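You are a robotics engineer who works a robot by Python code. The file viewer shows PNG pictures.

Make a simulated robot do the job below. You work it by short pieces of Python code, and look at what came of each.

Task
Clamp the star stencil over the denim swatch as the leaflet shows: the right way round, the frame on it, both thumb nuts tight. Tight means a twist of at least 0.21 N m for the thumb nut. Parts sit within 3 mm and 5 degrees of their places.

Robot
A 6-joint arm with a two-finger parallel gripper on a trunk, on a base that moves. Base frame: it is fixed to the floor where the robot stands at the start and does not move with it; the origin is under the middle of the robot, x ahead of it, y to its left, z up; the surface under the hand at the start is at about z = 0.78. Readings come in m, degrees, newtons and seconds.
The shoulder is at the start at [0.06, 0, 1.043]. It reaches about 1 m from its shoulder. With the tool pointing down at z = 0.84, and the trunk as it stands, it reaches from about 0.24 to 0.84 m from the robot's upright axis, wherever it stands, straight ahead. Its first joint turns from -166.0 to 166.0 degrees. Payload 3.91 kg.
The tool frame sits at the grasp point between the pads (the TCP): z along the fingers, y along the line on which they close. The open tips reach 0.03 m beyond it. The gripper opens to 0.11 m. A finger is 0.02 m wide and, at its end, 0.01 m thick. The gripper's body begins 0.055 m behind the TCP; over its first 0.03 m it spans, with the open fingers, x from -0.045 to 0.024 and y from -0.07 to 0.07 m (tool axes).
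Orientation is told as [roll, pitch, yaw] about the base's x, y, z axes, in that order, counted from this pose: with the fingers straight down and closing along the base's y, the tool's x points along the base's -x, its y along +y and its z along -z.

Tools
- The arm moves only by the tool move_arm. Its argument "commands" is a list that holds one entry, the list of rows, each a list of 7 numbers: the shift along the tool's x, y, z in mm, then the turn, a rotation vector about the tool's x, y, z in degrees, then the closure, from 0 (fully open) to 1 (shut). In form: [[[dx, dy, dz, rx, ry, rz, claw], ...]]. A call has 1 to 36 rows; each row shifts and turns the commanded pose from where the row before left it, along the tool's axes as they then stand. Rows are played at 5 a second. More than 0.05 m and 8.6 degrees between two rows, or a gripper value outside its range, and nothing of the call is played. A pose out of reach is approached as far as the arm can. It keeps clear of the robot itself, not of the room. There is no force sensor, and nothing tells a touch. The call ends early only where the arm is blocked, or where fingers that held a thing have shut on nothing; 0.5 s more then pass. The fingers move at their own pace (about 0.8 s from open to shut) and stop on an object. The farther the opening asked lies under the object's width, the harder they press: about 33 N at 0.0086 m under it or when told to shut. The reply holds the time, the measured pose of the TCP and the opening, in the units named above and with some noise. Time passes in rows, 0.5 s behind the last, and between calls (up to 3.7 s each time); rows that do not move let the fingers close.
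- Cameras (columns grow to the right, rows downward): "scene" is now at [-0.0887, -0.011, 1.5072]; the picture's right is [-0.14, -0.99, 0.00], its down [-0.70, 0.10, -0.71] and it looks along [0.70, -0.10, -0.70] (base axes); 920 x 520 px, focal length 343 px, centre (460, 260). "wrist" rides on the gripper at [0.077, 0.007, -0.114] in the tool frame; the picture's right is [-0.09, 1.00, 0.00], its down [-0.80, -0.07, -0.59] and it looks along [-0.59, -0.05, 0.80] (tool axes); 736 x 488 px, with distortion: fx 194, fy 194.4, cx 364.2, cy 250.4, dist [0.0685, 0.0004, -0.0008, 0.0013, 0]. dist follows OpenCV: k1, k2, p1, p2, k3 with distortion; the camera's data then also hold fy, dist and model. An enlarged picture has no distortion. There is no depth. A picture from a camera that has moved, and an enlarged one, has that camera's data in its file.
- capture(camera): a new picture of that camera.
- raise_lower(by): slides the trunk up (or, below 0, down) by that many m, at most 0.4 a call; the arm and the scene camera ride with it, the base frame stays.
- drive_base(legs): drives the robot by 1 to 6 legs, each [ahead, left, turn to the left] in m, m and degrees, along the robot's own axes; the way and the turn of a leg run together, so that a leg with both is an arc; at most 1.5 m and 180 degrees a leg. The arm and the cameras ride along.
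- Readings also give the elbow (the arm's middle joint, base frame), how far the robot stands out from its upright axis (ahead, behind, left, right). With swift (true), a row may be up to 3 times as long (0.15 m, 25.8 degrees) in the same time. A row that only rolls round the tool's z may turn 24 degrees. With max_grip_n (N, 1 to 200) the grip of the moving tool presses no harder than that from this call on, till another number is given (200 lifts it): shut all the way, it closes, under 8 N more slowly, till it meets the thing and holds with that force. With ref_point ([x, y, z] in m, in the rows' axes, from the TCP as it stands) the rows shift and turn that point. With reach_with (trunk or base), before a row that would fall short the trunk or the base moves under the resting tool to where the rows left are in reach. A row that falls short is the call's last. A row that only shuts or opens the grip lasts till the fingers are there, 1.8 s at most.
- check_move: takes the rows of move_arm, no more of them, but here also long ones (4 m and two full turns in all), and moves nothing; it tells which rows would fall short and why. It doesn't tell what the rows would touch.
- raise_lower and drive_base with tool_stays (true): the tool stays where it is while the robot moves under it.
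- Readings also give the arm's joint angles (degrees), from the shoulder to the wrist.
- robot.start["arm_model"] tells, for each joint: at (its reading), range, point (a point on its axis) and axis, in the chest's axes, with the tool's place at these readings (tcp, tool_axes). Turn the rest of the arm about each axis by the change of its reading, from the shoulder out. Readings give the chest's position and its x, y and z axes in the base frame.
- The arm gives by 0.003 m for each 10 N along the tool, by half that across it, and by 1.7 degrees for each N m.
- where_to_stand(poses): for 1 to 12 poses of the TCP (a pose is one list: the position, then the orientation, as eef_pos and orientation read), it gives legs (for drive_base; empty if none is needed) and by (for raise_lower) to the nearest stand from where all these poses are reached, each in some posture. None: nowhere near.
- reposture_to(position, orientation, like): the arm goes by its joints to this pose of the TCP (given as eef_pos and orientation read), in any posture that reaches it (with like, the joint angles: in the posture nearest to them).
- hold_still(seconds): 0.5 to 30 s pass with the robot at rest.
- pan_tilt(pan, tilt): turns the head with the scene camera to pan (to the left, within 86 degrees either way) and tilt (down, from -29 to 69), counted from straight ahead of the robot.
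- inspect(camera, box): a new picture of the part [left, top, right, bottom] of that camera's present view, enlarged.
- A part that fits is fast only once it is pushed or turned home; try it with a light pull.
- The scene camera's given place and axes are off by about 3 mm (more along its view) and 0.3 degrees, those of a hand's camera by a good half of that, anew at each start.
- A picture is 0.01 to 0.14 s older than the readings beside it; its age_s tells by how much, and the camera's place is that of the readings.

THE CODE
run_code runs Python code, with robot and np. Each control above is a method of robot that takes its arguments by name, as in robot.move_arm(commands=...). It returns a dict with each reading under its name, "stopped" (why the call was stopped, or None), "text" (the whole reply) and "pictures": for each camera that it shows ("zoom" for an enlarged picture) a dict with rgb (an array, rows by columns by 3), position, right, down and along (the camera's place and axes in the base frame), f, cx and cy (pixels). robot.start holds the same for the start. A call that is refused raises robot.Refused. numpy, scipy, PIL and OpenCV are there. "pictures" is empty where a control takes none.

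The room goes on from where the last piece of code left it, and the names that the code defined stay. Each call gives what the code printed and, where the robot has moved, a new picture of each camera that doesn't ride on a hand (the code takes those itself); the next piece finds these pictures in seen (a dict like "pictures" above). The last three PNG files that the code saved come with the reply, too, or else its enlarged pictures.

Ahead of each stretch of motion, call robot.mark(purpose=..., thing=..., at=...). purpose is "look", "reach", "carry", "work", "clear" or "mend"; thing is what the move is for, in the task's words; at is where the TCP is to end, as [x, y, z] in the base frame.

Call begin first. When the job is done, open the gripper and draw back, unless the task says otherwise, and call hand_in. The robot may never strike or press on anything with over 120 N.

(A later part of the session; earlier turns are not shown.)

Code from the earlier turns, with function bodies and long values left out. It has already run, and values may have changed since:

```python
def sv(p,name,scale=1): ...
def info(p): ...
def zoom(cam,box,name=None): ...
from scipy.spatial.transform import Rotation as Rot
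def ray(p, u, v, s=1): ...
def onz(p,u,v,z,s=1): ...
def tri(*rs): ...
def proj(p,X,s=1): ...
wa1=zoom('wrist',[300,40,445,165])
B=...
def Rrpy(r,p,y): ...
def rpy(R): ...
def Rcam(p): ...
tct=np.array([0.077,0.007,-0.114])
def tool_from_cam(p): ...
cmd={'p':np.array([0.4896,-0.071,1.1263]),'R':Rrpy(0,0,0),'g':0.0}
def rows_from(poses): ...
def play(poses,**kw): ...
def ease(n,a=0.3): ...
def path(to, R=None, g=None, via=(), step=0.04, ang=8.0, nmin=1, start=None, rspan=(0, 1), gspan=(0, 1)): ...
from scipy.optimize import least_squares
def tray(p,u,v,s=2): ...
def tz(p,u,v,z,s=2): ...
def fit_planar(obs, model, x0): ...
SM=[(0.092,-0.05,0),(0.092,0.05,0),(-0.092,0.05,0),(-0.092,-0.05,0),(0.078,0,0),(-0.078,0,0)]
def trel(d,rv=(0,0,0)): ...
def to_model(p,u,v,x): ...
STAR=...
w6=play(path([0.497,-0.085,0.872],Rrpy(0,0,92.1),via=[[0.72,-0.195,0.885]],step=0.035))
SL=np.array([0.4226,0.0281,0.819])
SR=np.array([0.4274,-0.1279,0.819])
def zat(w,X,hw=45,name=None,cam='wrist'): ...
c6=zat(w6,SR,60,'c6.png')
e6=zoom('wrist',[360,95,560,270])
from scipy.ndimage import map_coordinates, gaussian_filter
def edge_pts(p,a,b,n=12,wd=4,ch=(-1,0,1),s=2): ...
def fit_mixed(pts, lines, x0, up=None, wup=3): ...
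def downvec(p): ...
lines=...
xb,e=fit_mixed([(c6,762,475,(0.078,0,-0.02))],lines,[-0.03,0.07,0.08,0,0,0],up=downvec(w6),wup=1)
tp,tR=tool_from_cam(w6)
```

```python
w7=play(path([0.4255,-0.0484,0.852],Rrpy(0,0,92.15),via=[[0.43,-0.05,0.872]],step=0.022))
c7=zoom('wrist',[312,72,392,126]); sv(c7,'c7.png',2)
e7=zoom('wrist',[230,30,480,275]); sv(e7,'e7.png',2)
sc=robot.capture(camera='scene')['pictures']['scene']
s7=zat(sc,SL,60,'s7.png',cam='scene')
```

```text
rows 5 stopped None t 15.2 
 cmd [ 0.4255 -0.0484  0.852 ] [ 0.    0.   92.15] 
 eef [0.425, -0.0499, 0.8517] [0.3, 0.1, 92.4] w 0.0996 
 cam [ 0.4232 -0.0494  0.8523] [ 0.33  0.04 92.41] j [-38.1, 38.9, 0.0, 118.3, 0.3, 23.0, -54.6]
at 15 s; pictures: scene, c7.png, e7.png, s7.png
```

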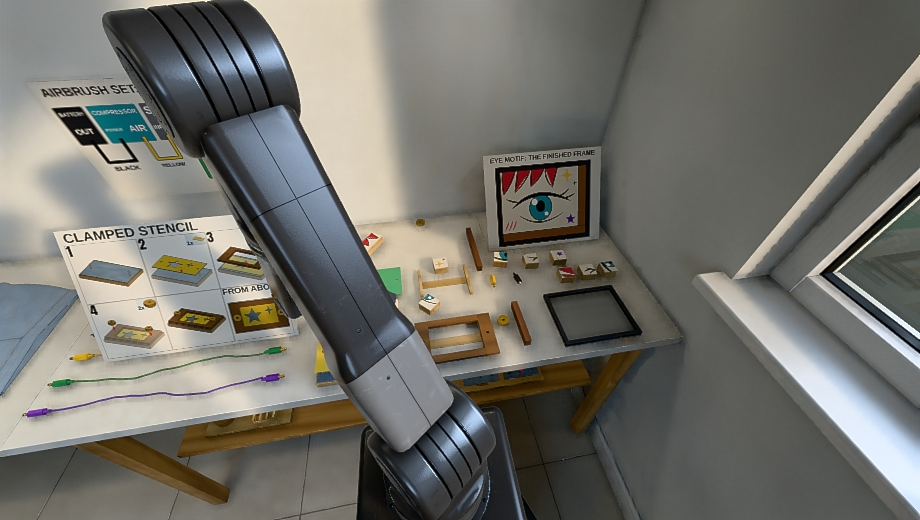

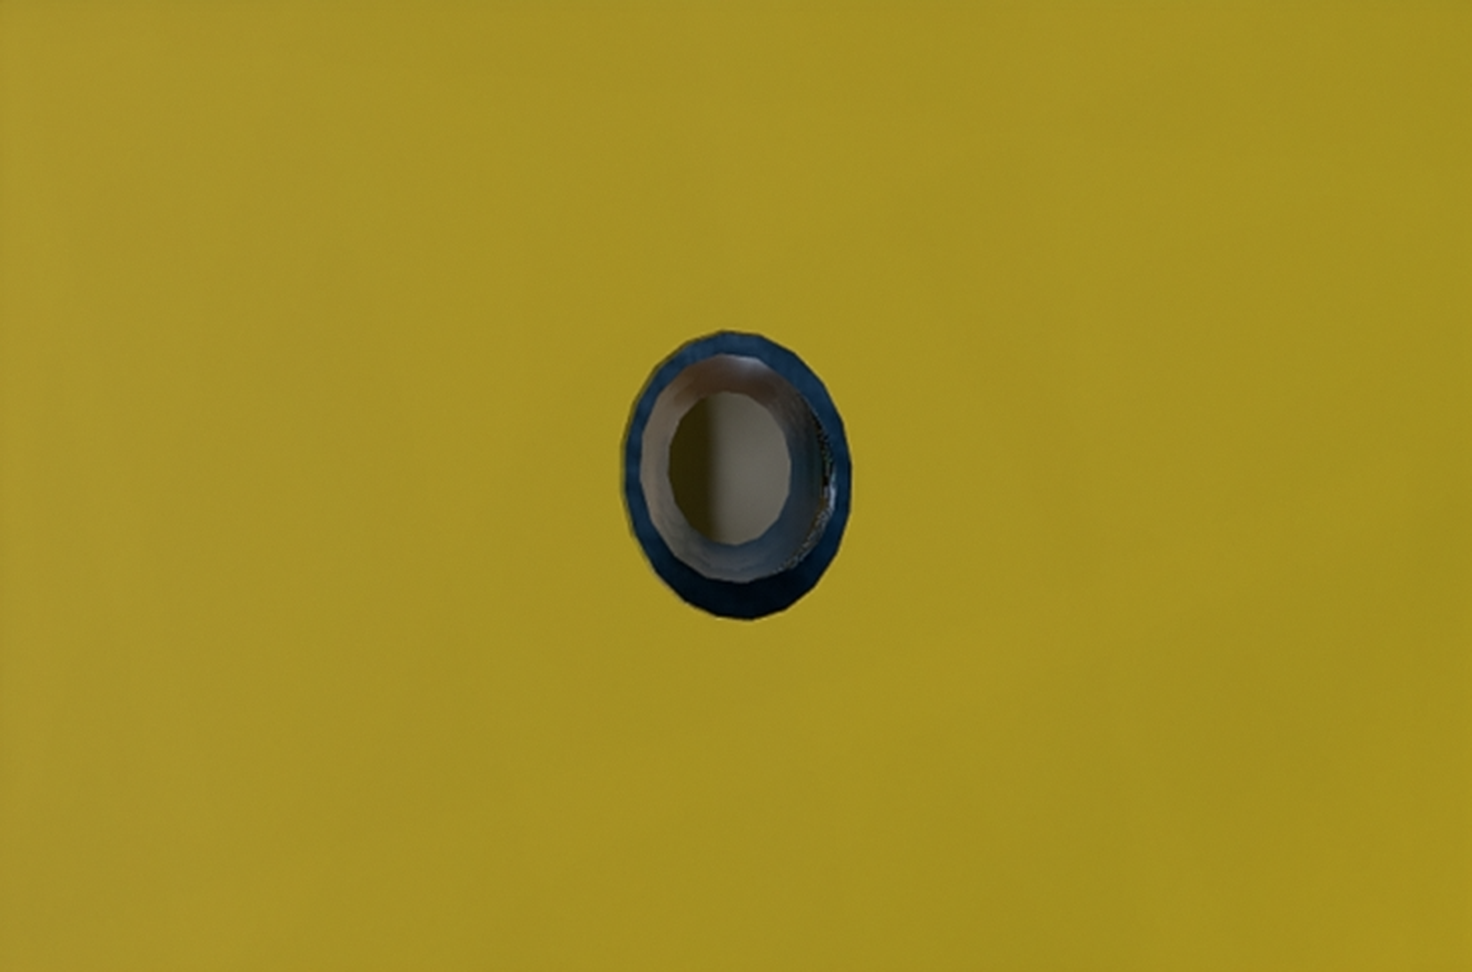

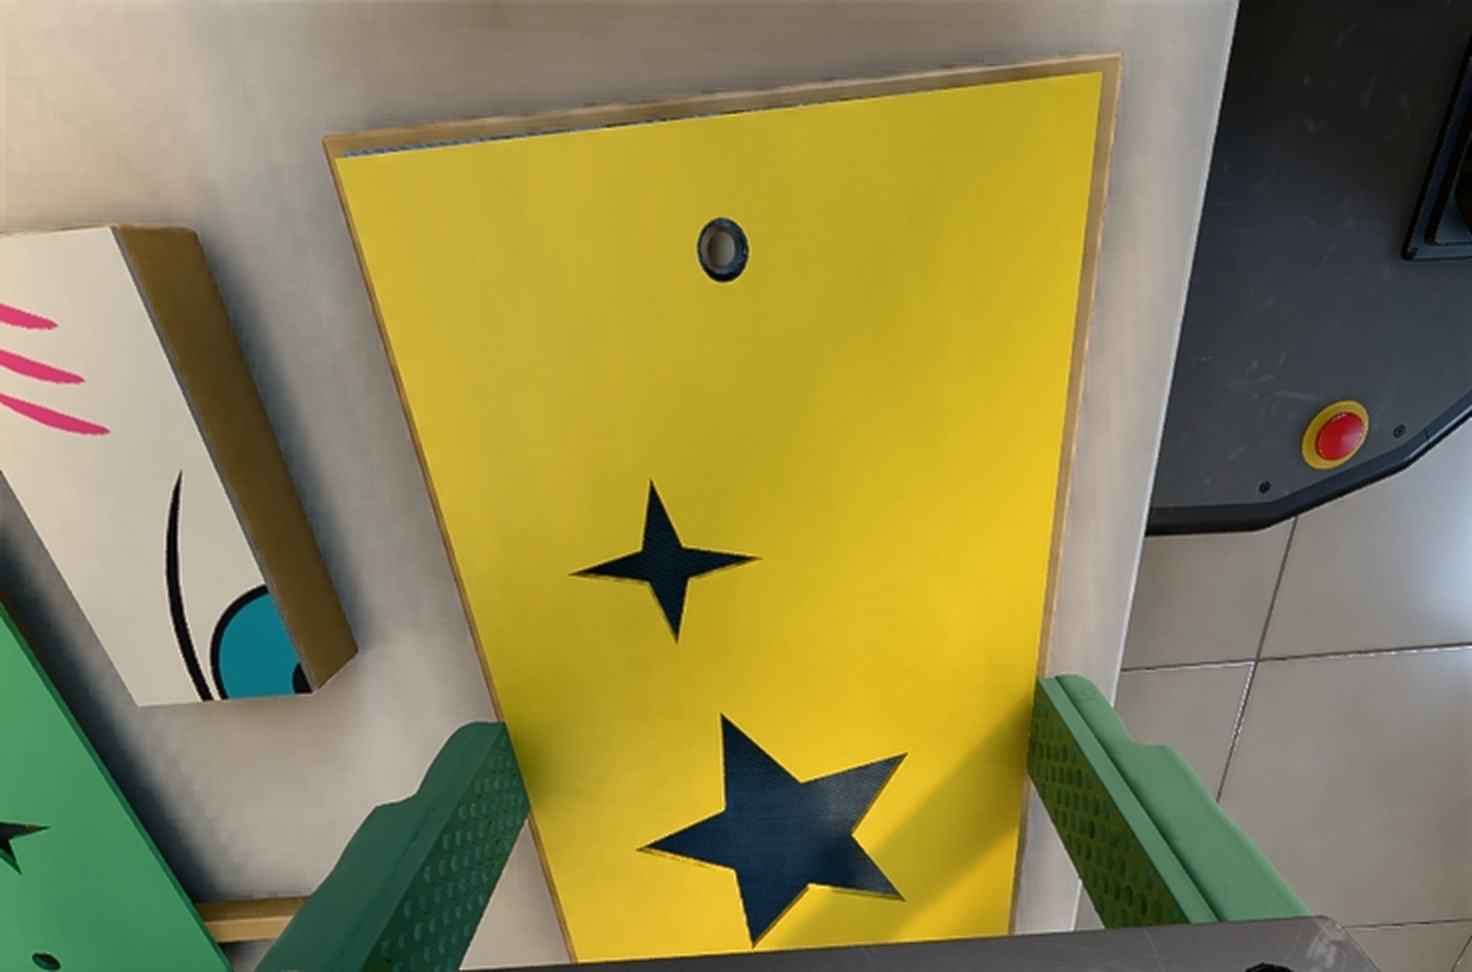

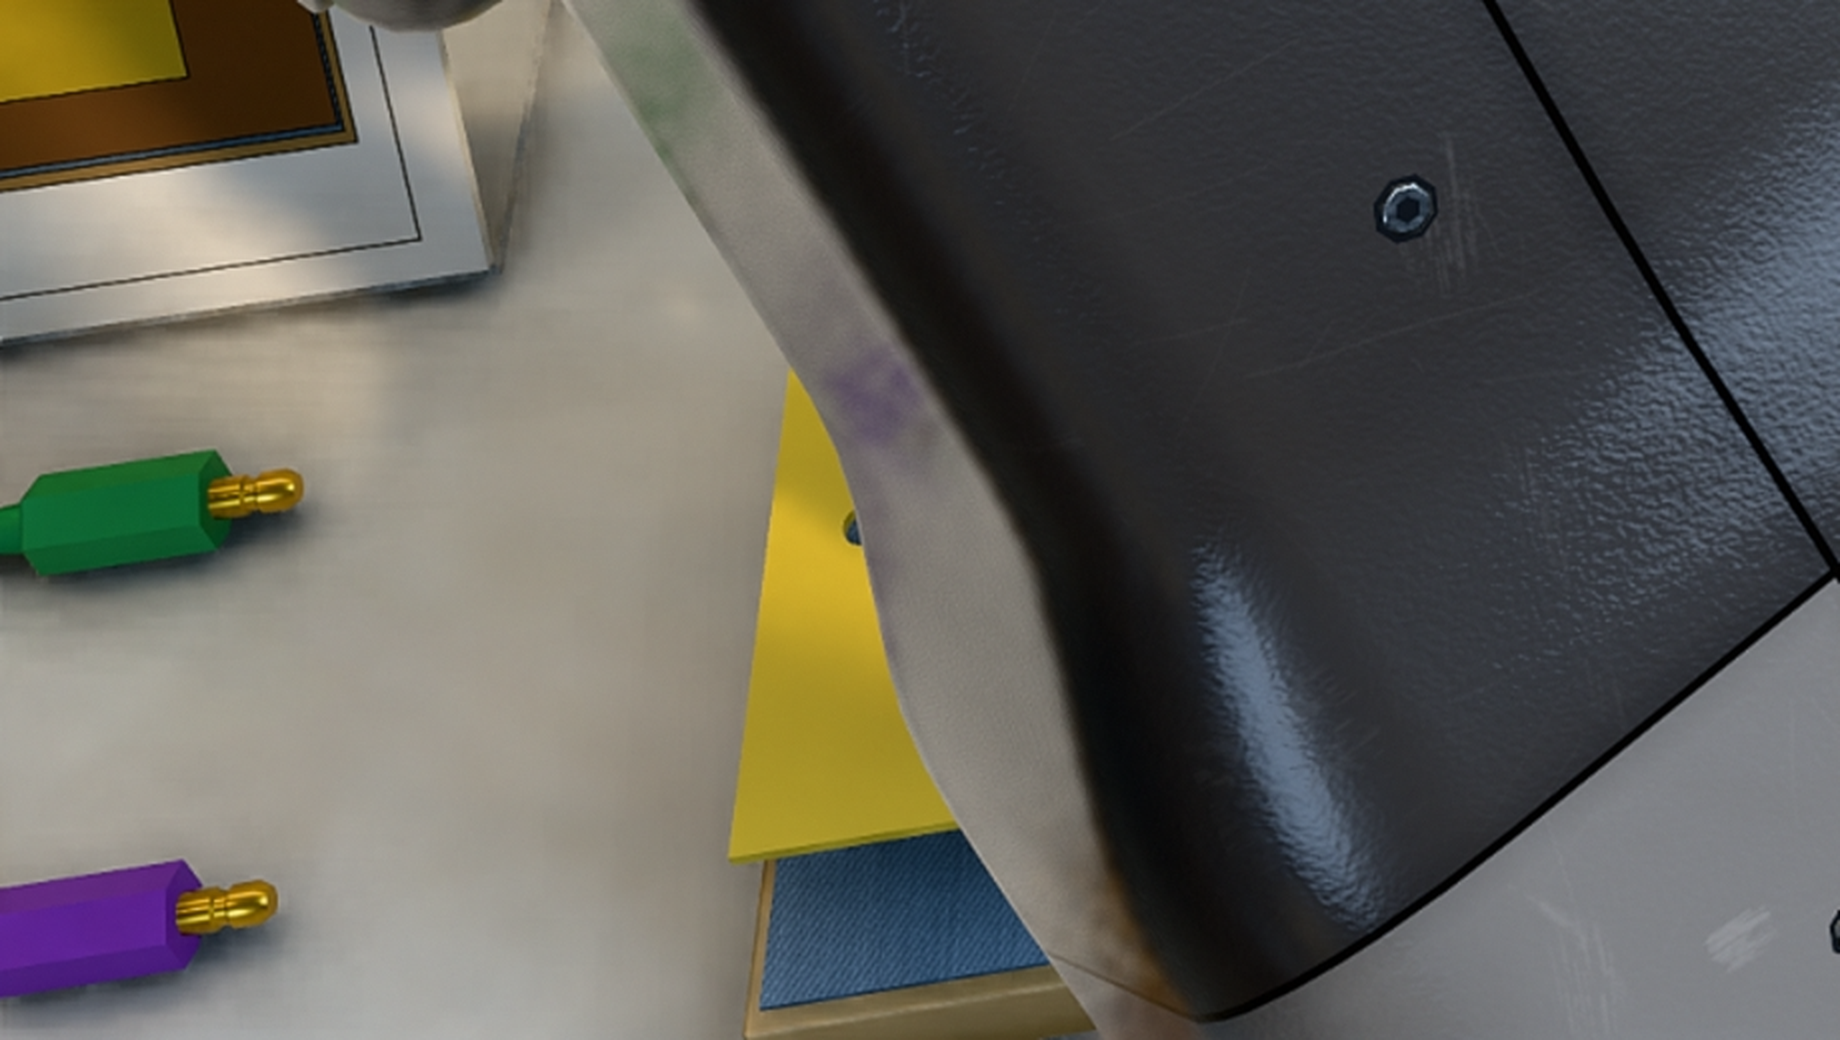

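```python
def line_in(p,uvs,z,ax):
    Q=np.array([tz(p,u,v,z) for u,v in uvs]); o=1-ax
    k=np.polyfit(Q[:,o],Q[:,ax],1); return k,np.std(Q[:,ax]-np.polyval(k,Q[:,o]))*1000
for nm,a,b,z,ch,wd in [('st -y',(337,160),(500,700),0.0297,(0,1,-1),2),('st +y',(1101,74),(1039,670),0.0297,(0,1,-1),2),('bd -y',(323,139),(493,715),0.0575,(-1,0,2),2),('bd +y',(1122,56),(1048,672),0.0575,(-1,0,2),2)]:
    k,sd=line_in(e7,edge_pts(e7,a,b,n=25,wd=wd,ch=ch),z,1); print(nm,np.degrees(k[0]),np.polyval(k,0.078),sd)
for nm,a,b,z,ch,wd in [('st end',(337,159),(1101,72),0.0297,(0,1,-1),2),('bd end',(325,137),(1120,53),0.0575,(-1,0,1),3)]:
    k,sd=line_in(e7,edge_pts(e7,a,b,n=25,wd=wd,ch=ch),z,0); print(nm,-np.degrees(k[0]),k[1],sd)
print('hole',tz(c7,736,475,0.0297),'stud',tz(c7,730,468,0.035))
print('stencil stars',fit_planar([(e7,336,158),(e7,1102,71),(c7,736,475)]+[(e7,*uv) for uv in [(651,478),(763,558),(678,644),(567,575),(721,712),(908,752),(906,902),(752,949),(635,850)]],[SM[0],SM[1],SM[4]]+STAR,[0,0,0.03,0,0,0]))
```

```text
st -y 0.32969292965472075 -0.050190106988995585 0.015995322871104136
st +y 0.28852118795203857 0.04979123924705756 0.013638495081719425
bd -y 0.6310878515862315 -0.0626130189860706 0.02366916246104204
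bd +y 0.7732902366878642 0.06063145121948386 0.18915283410191883
st end 0.24333139309119872 0.09257228516323666 0.023746030570498133
bd end 0.6834721895279752 0.09809604572493814 0.23799826632704169
hole [ 0.0786 -0.0001  0.0297] stud [ 0.0789 -0.0005  0.035 ]
stencil stars (array([ 0.0006, -0.0005,  0.0301, -0.0043, -0.0008,  0.0051]), np.float64(0.17064496158368872))
at 15 s; pictures: none, as the robot has not moved
```

```python
q,Q=trel([0.0003,-0.0009,0.002],(0,0,0.39))
w8=play(path(q,Q,nmin=2))
c8=zoom('wrist',[312,72,392,126]); sv(c8,'c8.png',2)
e8=zoom('wrist',[230,30,480,275]); sv(e8,'e8.png',2)
```

```text
rows 2 stopped None t 15.7 
 cmd [ 0.4264 -0.0487  0.85  ] [ 0.    0.   91.76] 
 eef [0.4252, -0.0514, 0.8493] [0.4, 0.1, 91.8] w 0.0996 
 cam [ 0.4241 -0.0505  0.851 ] [ 0.46  0.01 92.  ] j [-37.8, 39.4, 0.0, 118.1, 0.4, 22.9, -54.4]
at 16 s; pictures: scene, c8.png, e8.png
```

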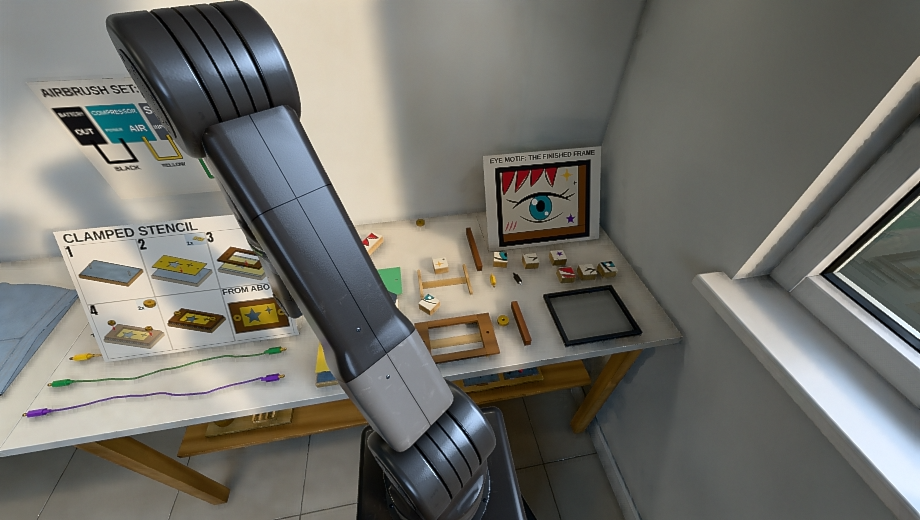

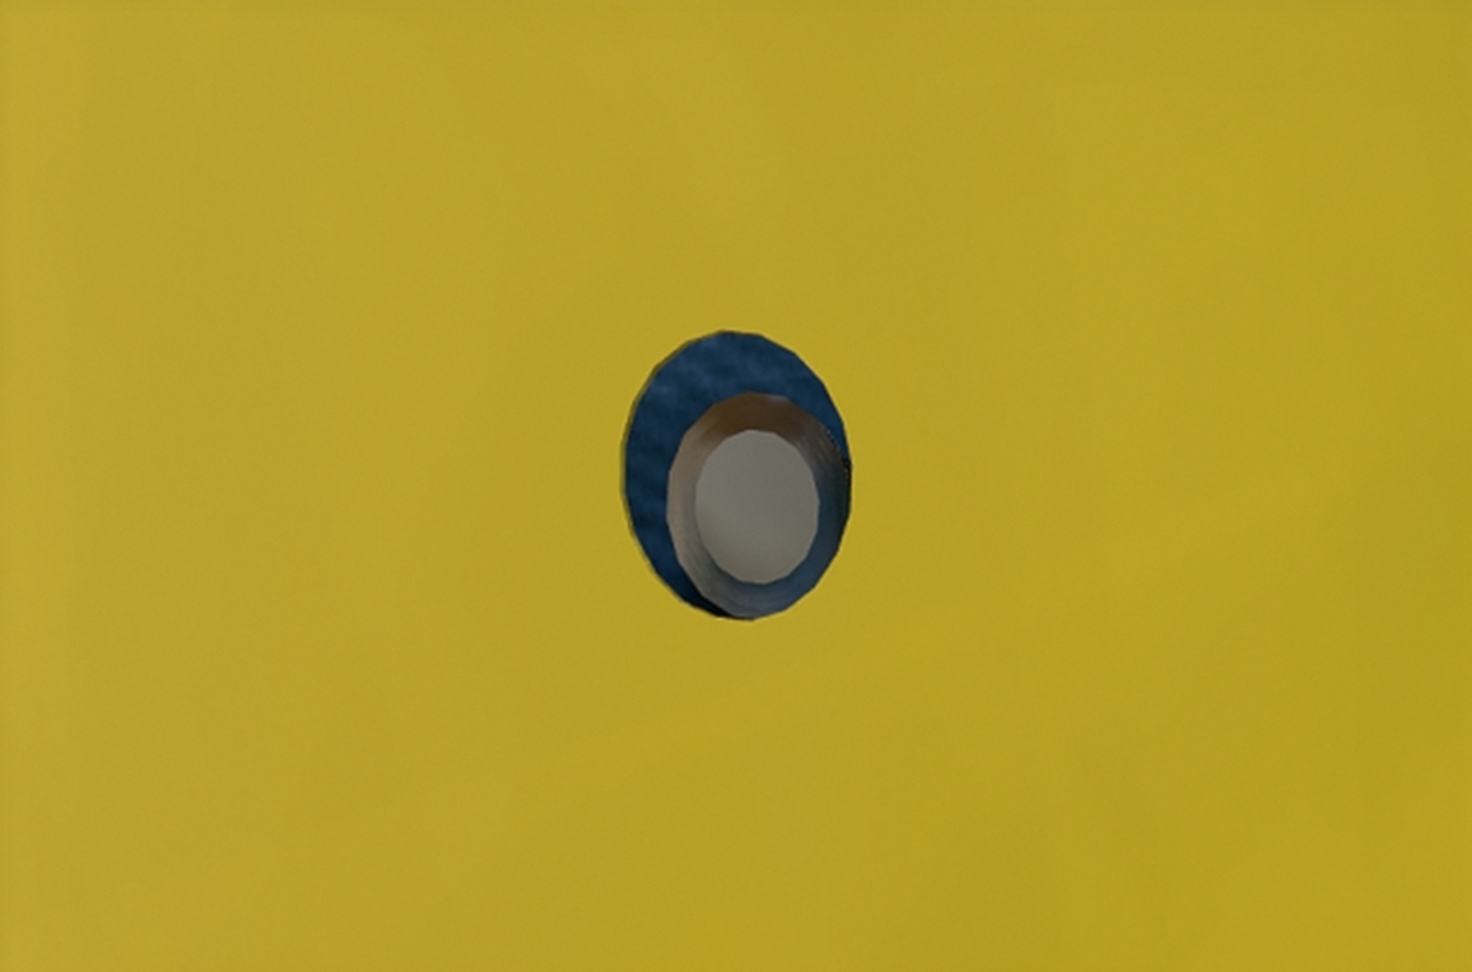

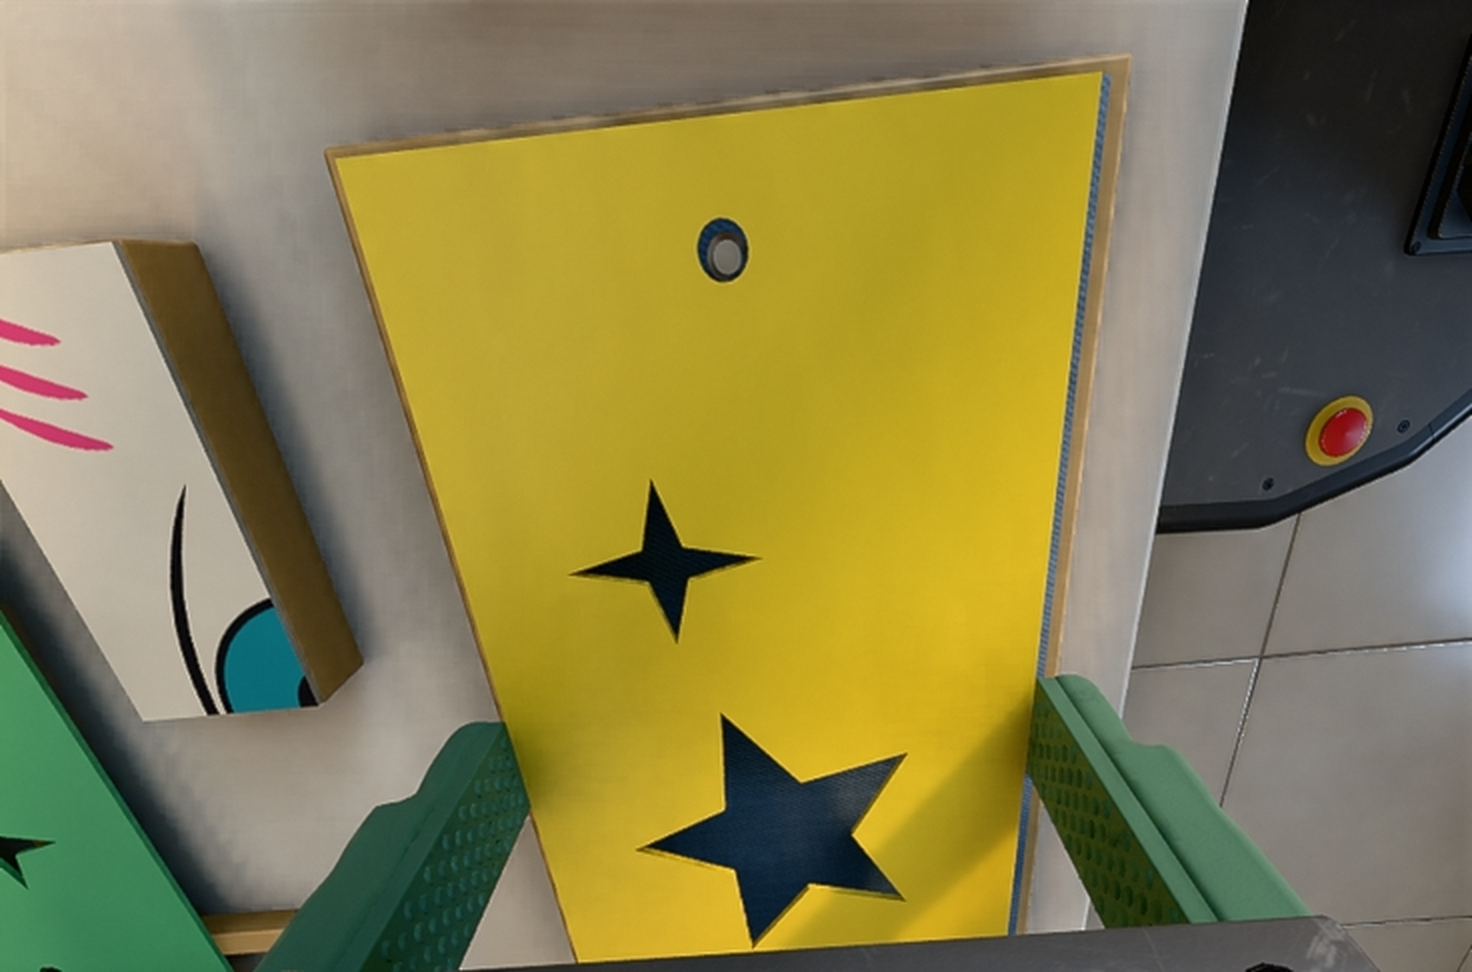

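```python
for nm,a,b,z,ch,wd in [('bd -y',(325,151),(497,715),0.056,(-1,0,2),1.5),('den +y',(1111,75),(1047,672),0.055,(-1,0,1),1.5)]:
    k,sd=line_in(e8,edge_pts(e8,a,b,n=25,wd=wd,ch=ch),z,1); print(nm,np.degrees(k[0]),np.polyval(k,0.078),sd)
print('stud',tz(c8,757,506,0.034))
q,Q=trel([-0.0006,0.0004,0.007])
w9=play(path(q,Q,via=[trel([-0.0006,0.0004,0.001])[0]],nmin=4))
c9=zoom('wrist',[312,72,392,126]); sv(c9,'c9.png',1)
e9=zoom('wrist',[230,30,480,275]); sv(e9,'e9.png',2)
s9=zat(sc,SL,60,'s9.png',cam='scene')
```

```text
bd -y 0.08248459659068037 -0.06209861991672158 0.02368207435161325
den +y -0.030427982844107193 0.058724237403577816 0.014170142079393745
stud [0.0778 0.0003 0.034 ]
rows 4 stopped None t 16.9 
 cmd [ 0.426  -0.0481  0.843 ] [ 0.    0.   91.76] 
 eef [0.4246, -0.05, 0.8422] [0.4, 0.1, 91.8] w 0.0996 
 cam [ 0.4237 -0.0491  0.8446] [ 0.42  0.02 91.92] j [-38.1, 40.6, 0.0, 118.2, 0.4, 21.5, -54.2]
at 17 s; pictures: scene, c9.png, e9.png, s9.png
```

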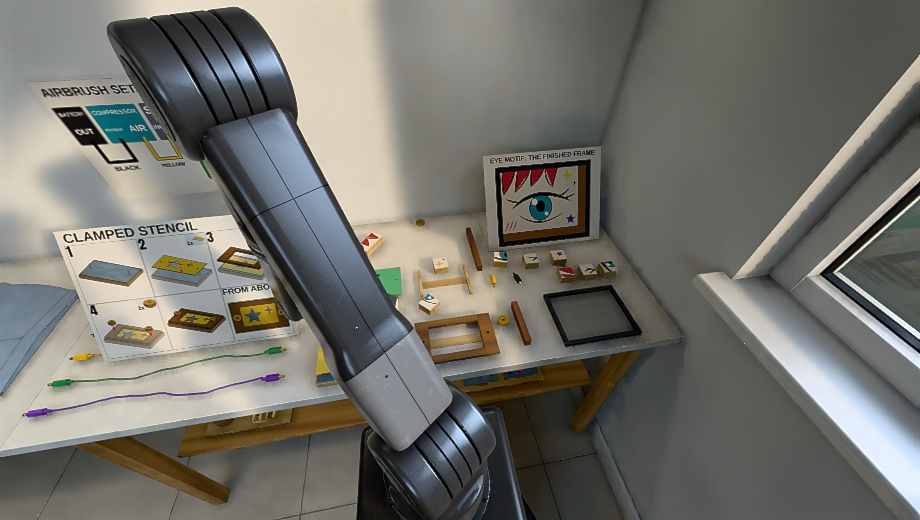

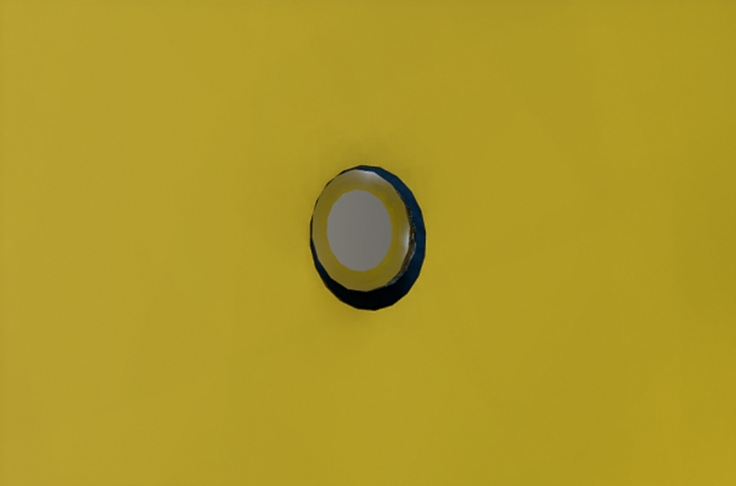

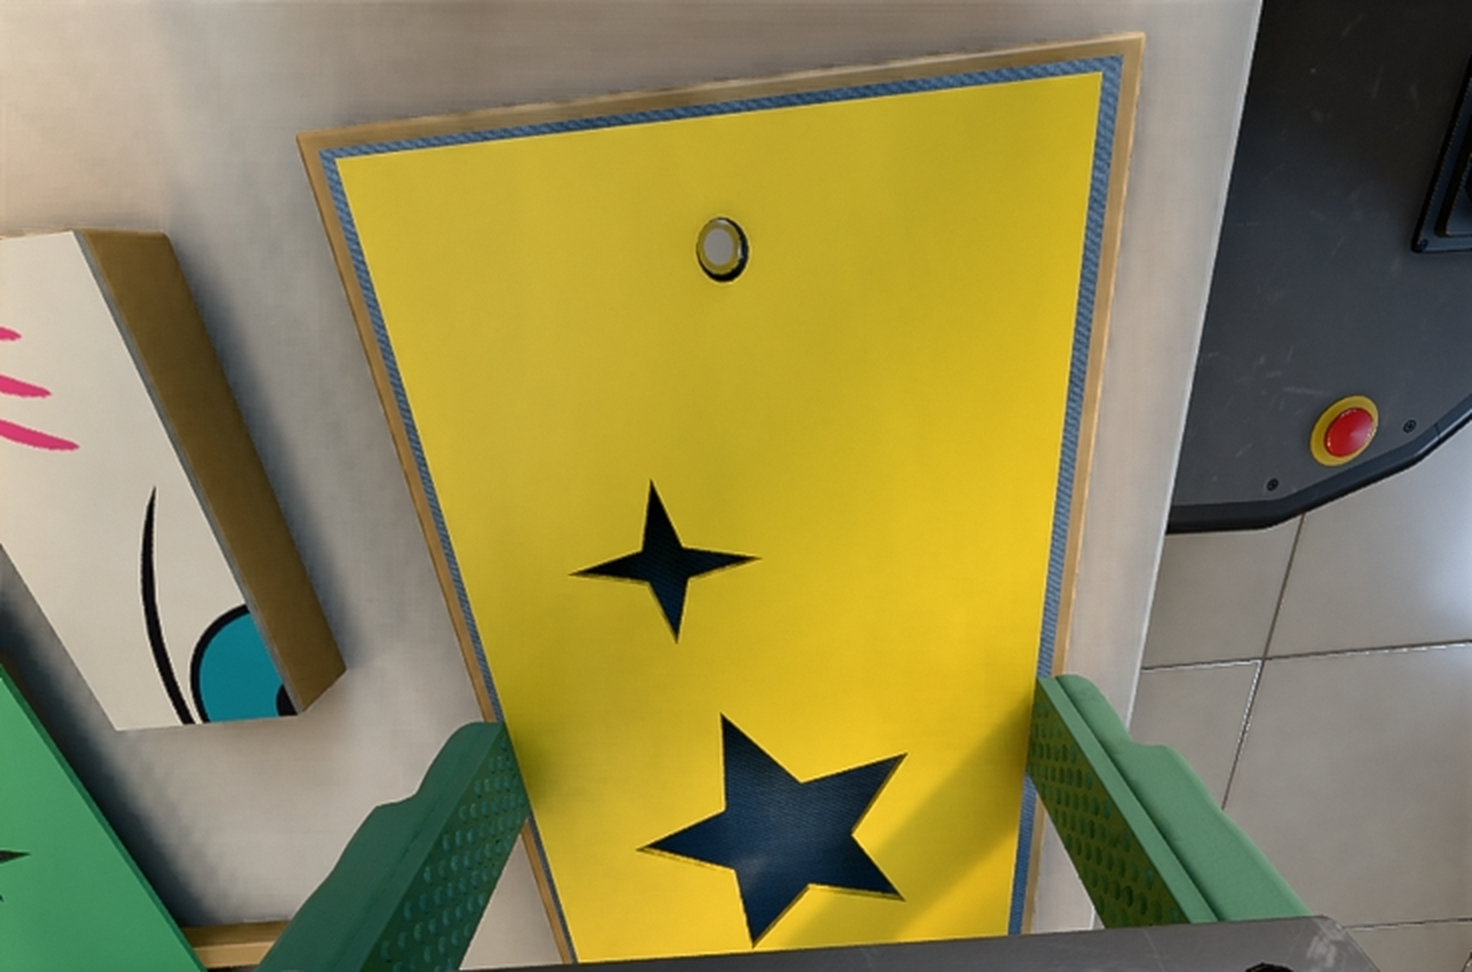

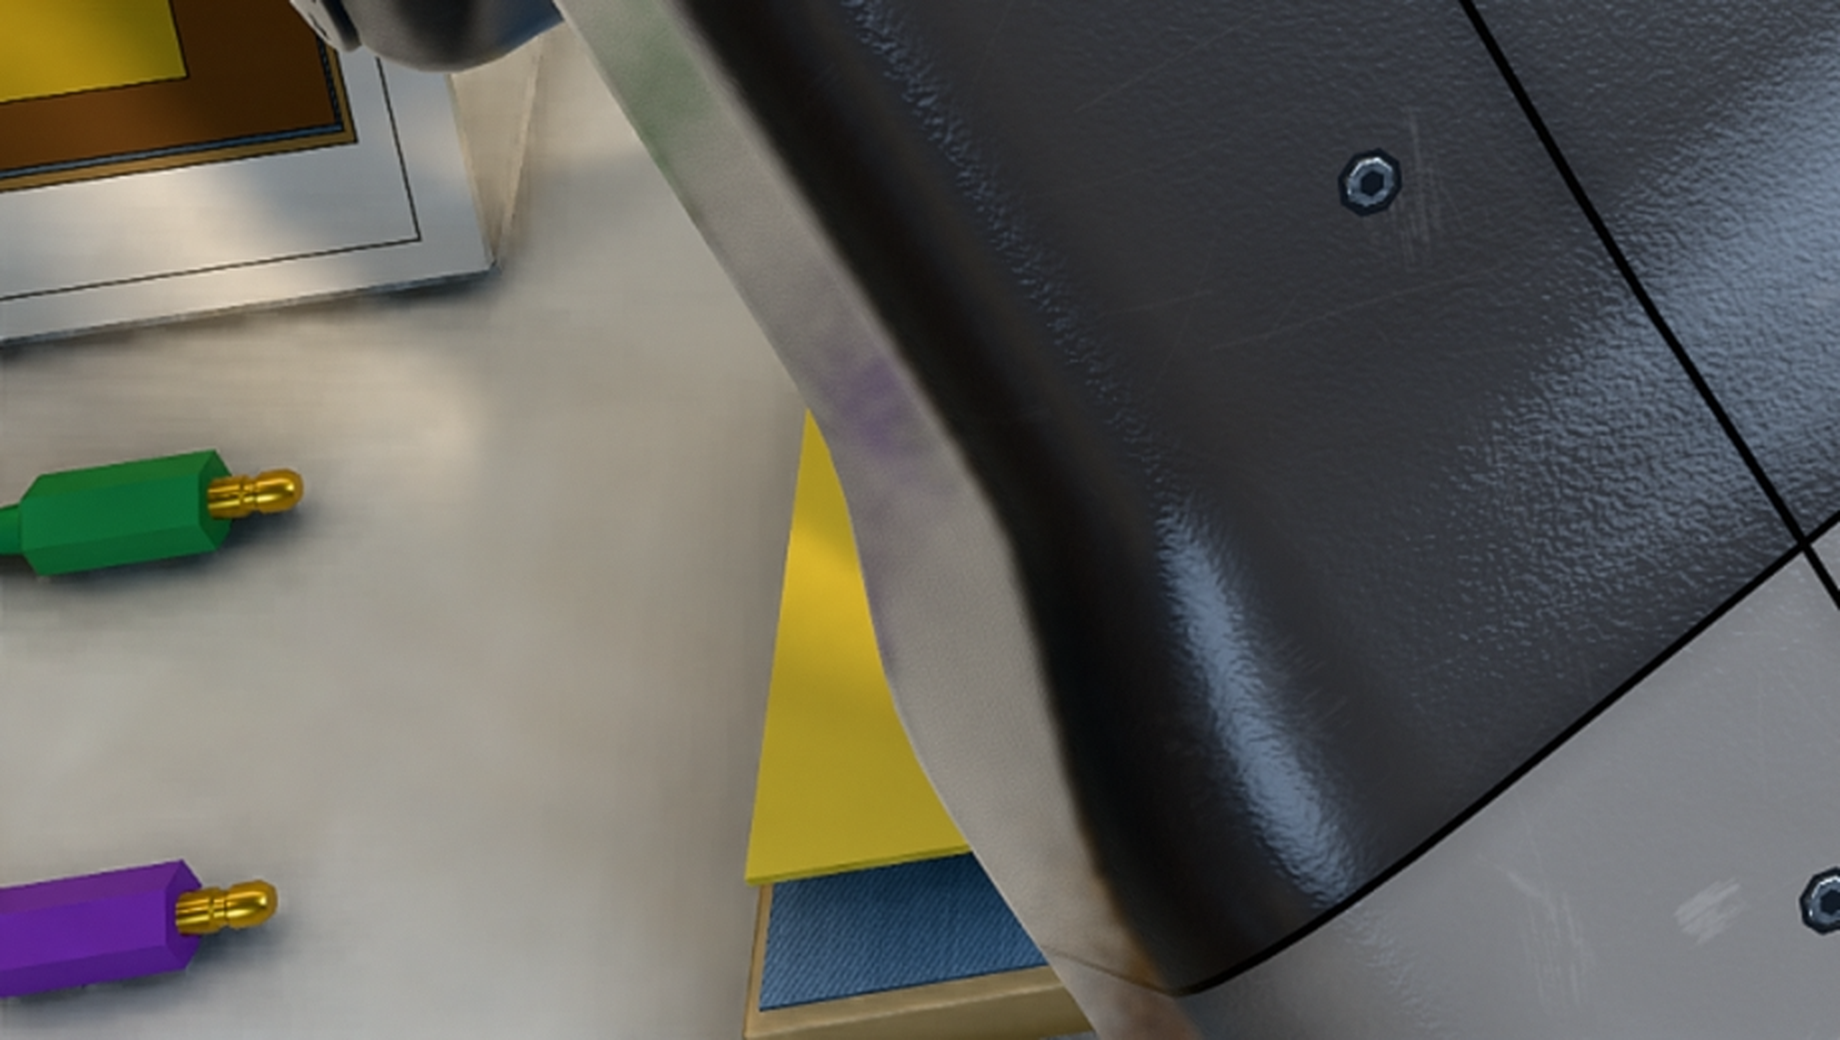

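```python
def depth_from(p,a,b,L):
    return -0.114+0.144*L/np.linalg.norm(tz(p,*a,0.03)-tz(p,*b,0.03))
zd_=depth_from(e9,(317,151),(1123,55),0.118); print(zd_)
dz=zd_-0.0317-0.0003; print(dz)
q,Q=trel([0.0001,-0.0001,dz])
w10=play(path(q,Q,nmin=5))
e10=zoom('wrist',[230,30,480,275]); sv(e10,'e10.png',2)
```

```text
0.04856733950499349
0.016567339504993492
rows 5 stopped None t 18.2 
 cmd [ 0.4261 -0.0482  0.8264] [ 0.    0.   91.76] 
 eef [0.4241, -0.0497, 0.8265] [0.4, 0.1, 91.8] w 0.0996 
 cam [ 0.4242 -0.0503  0.8284] [ 0.44  0.05 92.01] j [-37.9, 43.5, 0.0, 118.1, 0.4, 18.8, -54.4]
at 18 s; pictures: scene, e10.png
```

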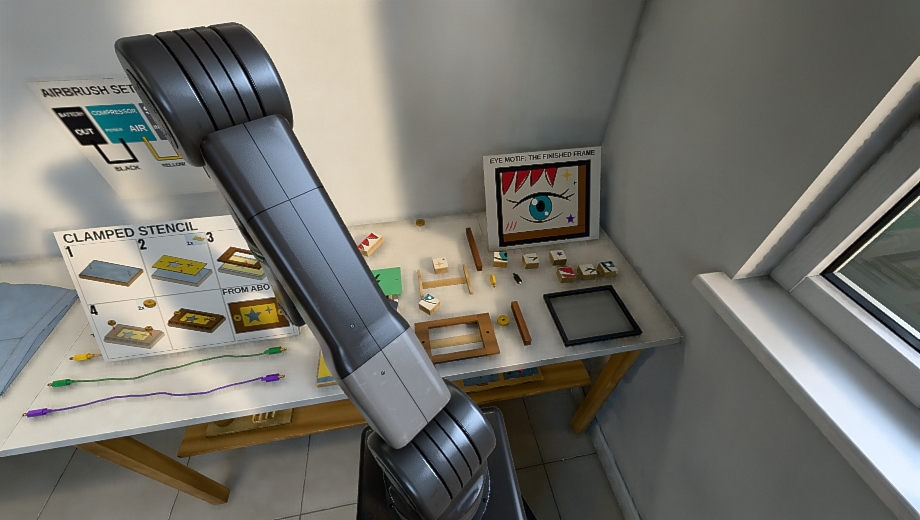

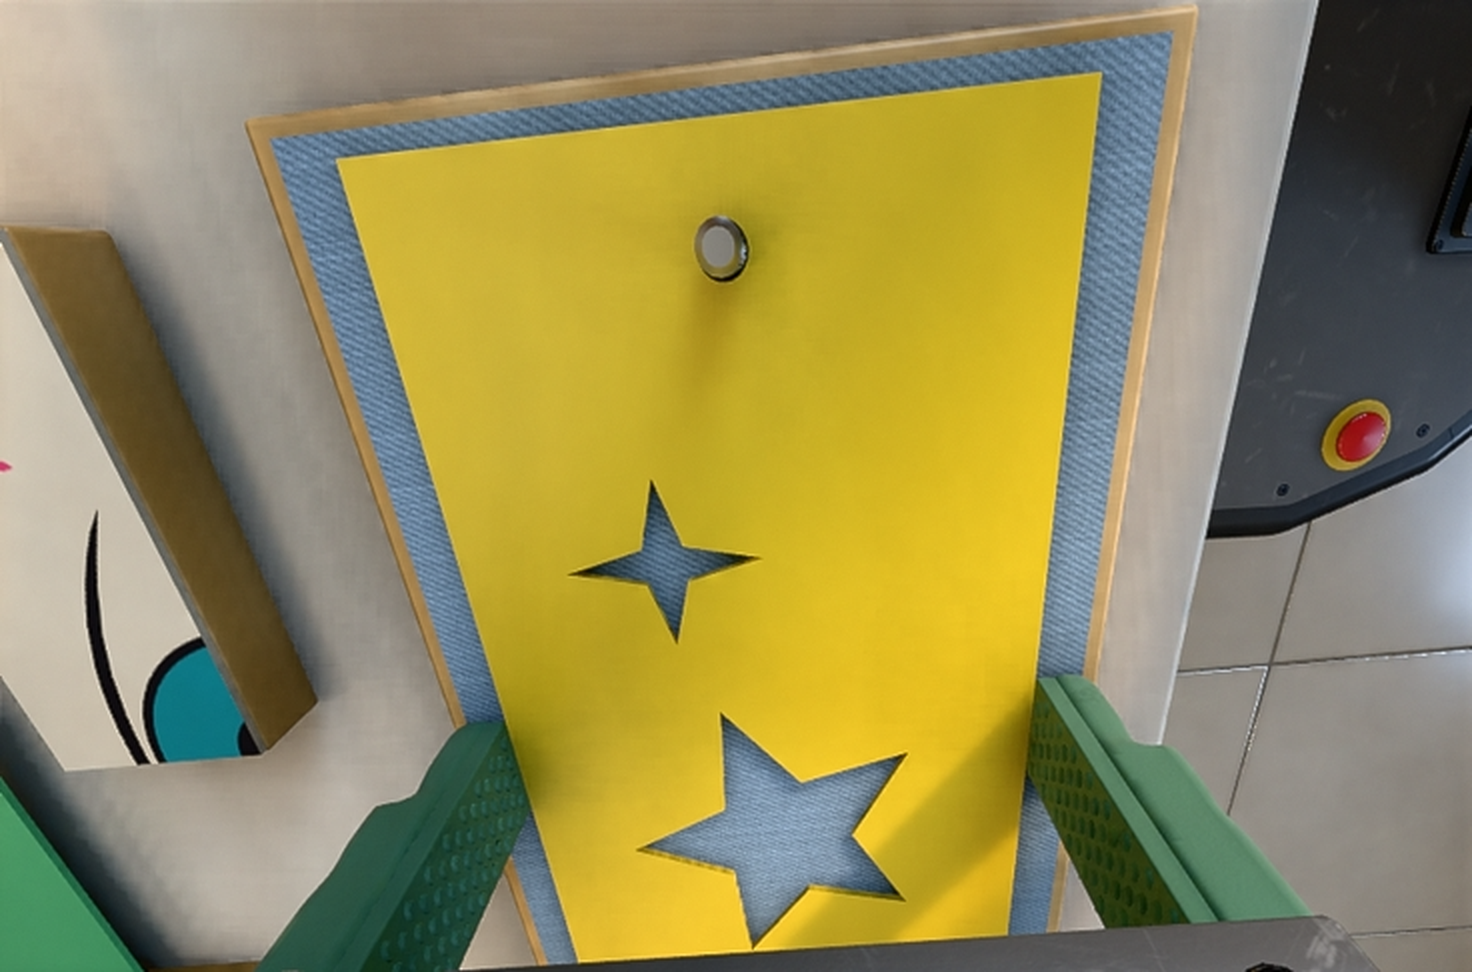

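```python
print(depth_from(e10,(270,139),(1173,31),0.118))
PLACE_cmd=(cmd['p'].copy(),cmd['R'].copy())
robot.mark(purpose='clear',thing='star stencil',at=[0.426,-0.048,0.83])
play([(cmd['p'],cmd['R'],0.0)])
robot.mark(purpose='reach',thing='frame',at=[0.481,-0.267,0.822])
p0=cmd['p'].copy()
w11=play(path([0.481,-0.267,0.875],Rrpy(0,0,92),0.62,via=[p0+[0,0,0.085],[0.465,-0.22,0.91]],step=0.04,gspan=(0.3,0.9)))
sv(w11,'w11.png',2)
e11=zoom('wrist',[300,30,540,275]); sv(e11,'e11.png',2)
s11=zoom('scene',[305,315,425,395]); sv(s11,'s11.png',1)
```

```text
0.03248919813665942
rows 1 stopped None t 18.7 
 cmd [ 0.4261 -0.0482  0.8264] [ 0.    0.   91.76] 
 eef [0.4259, -0.0503, 0.8264] [-0.1, 0.2, 92.0] w 0.1096 
 cam [ 0.4236 -0.0504  0.8266] [-0.05  0.13 92.  ] j [-38.2, 43.5, 0.0, 118.6, -0.6, 17.9, -53.1]
rows 9 stopped None t 21.6 
 cmd [ 0.481 -0.267  0.875] [ 0.  0. 92.] 
 eef [0.4807, -0.2688, 0.875] [0.3, 0.1, 92.2] w 0.0798 
 cam [ 0.4797 -0.2703  0.8768] [ 0.36  0.02 92.15] j [0.9, 36.7, 0.0, 113.6, -0.2, 30.0, -92.7]
at 23 s; pictures: scene, w11.png, e11.png, s11.png
```

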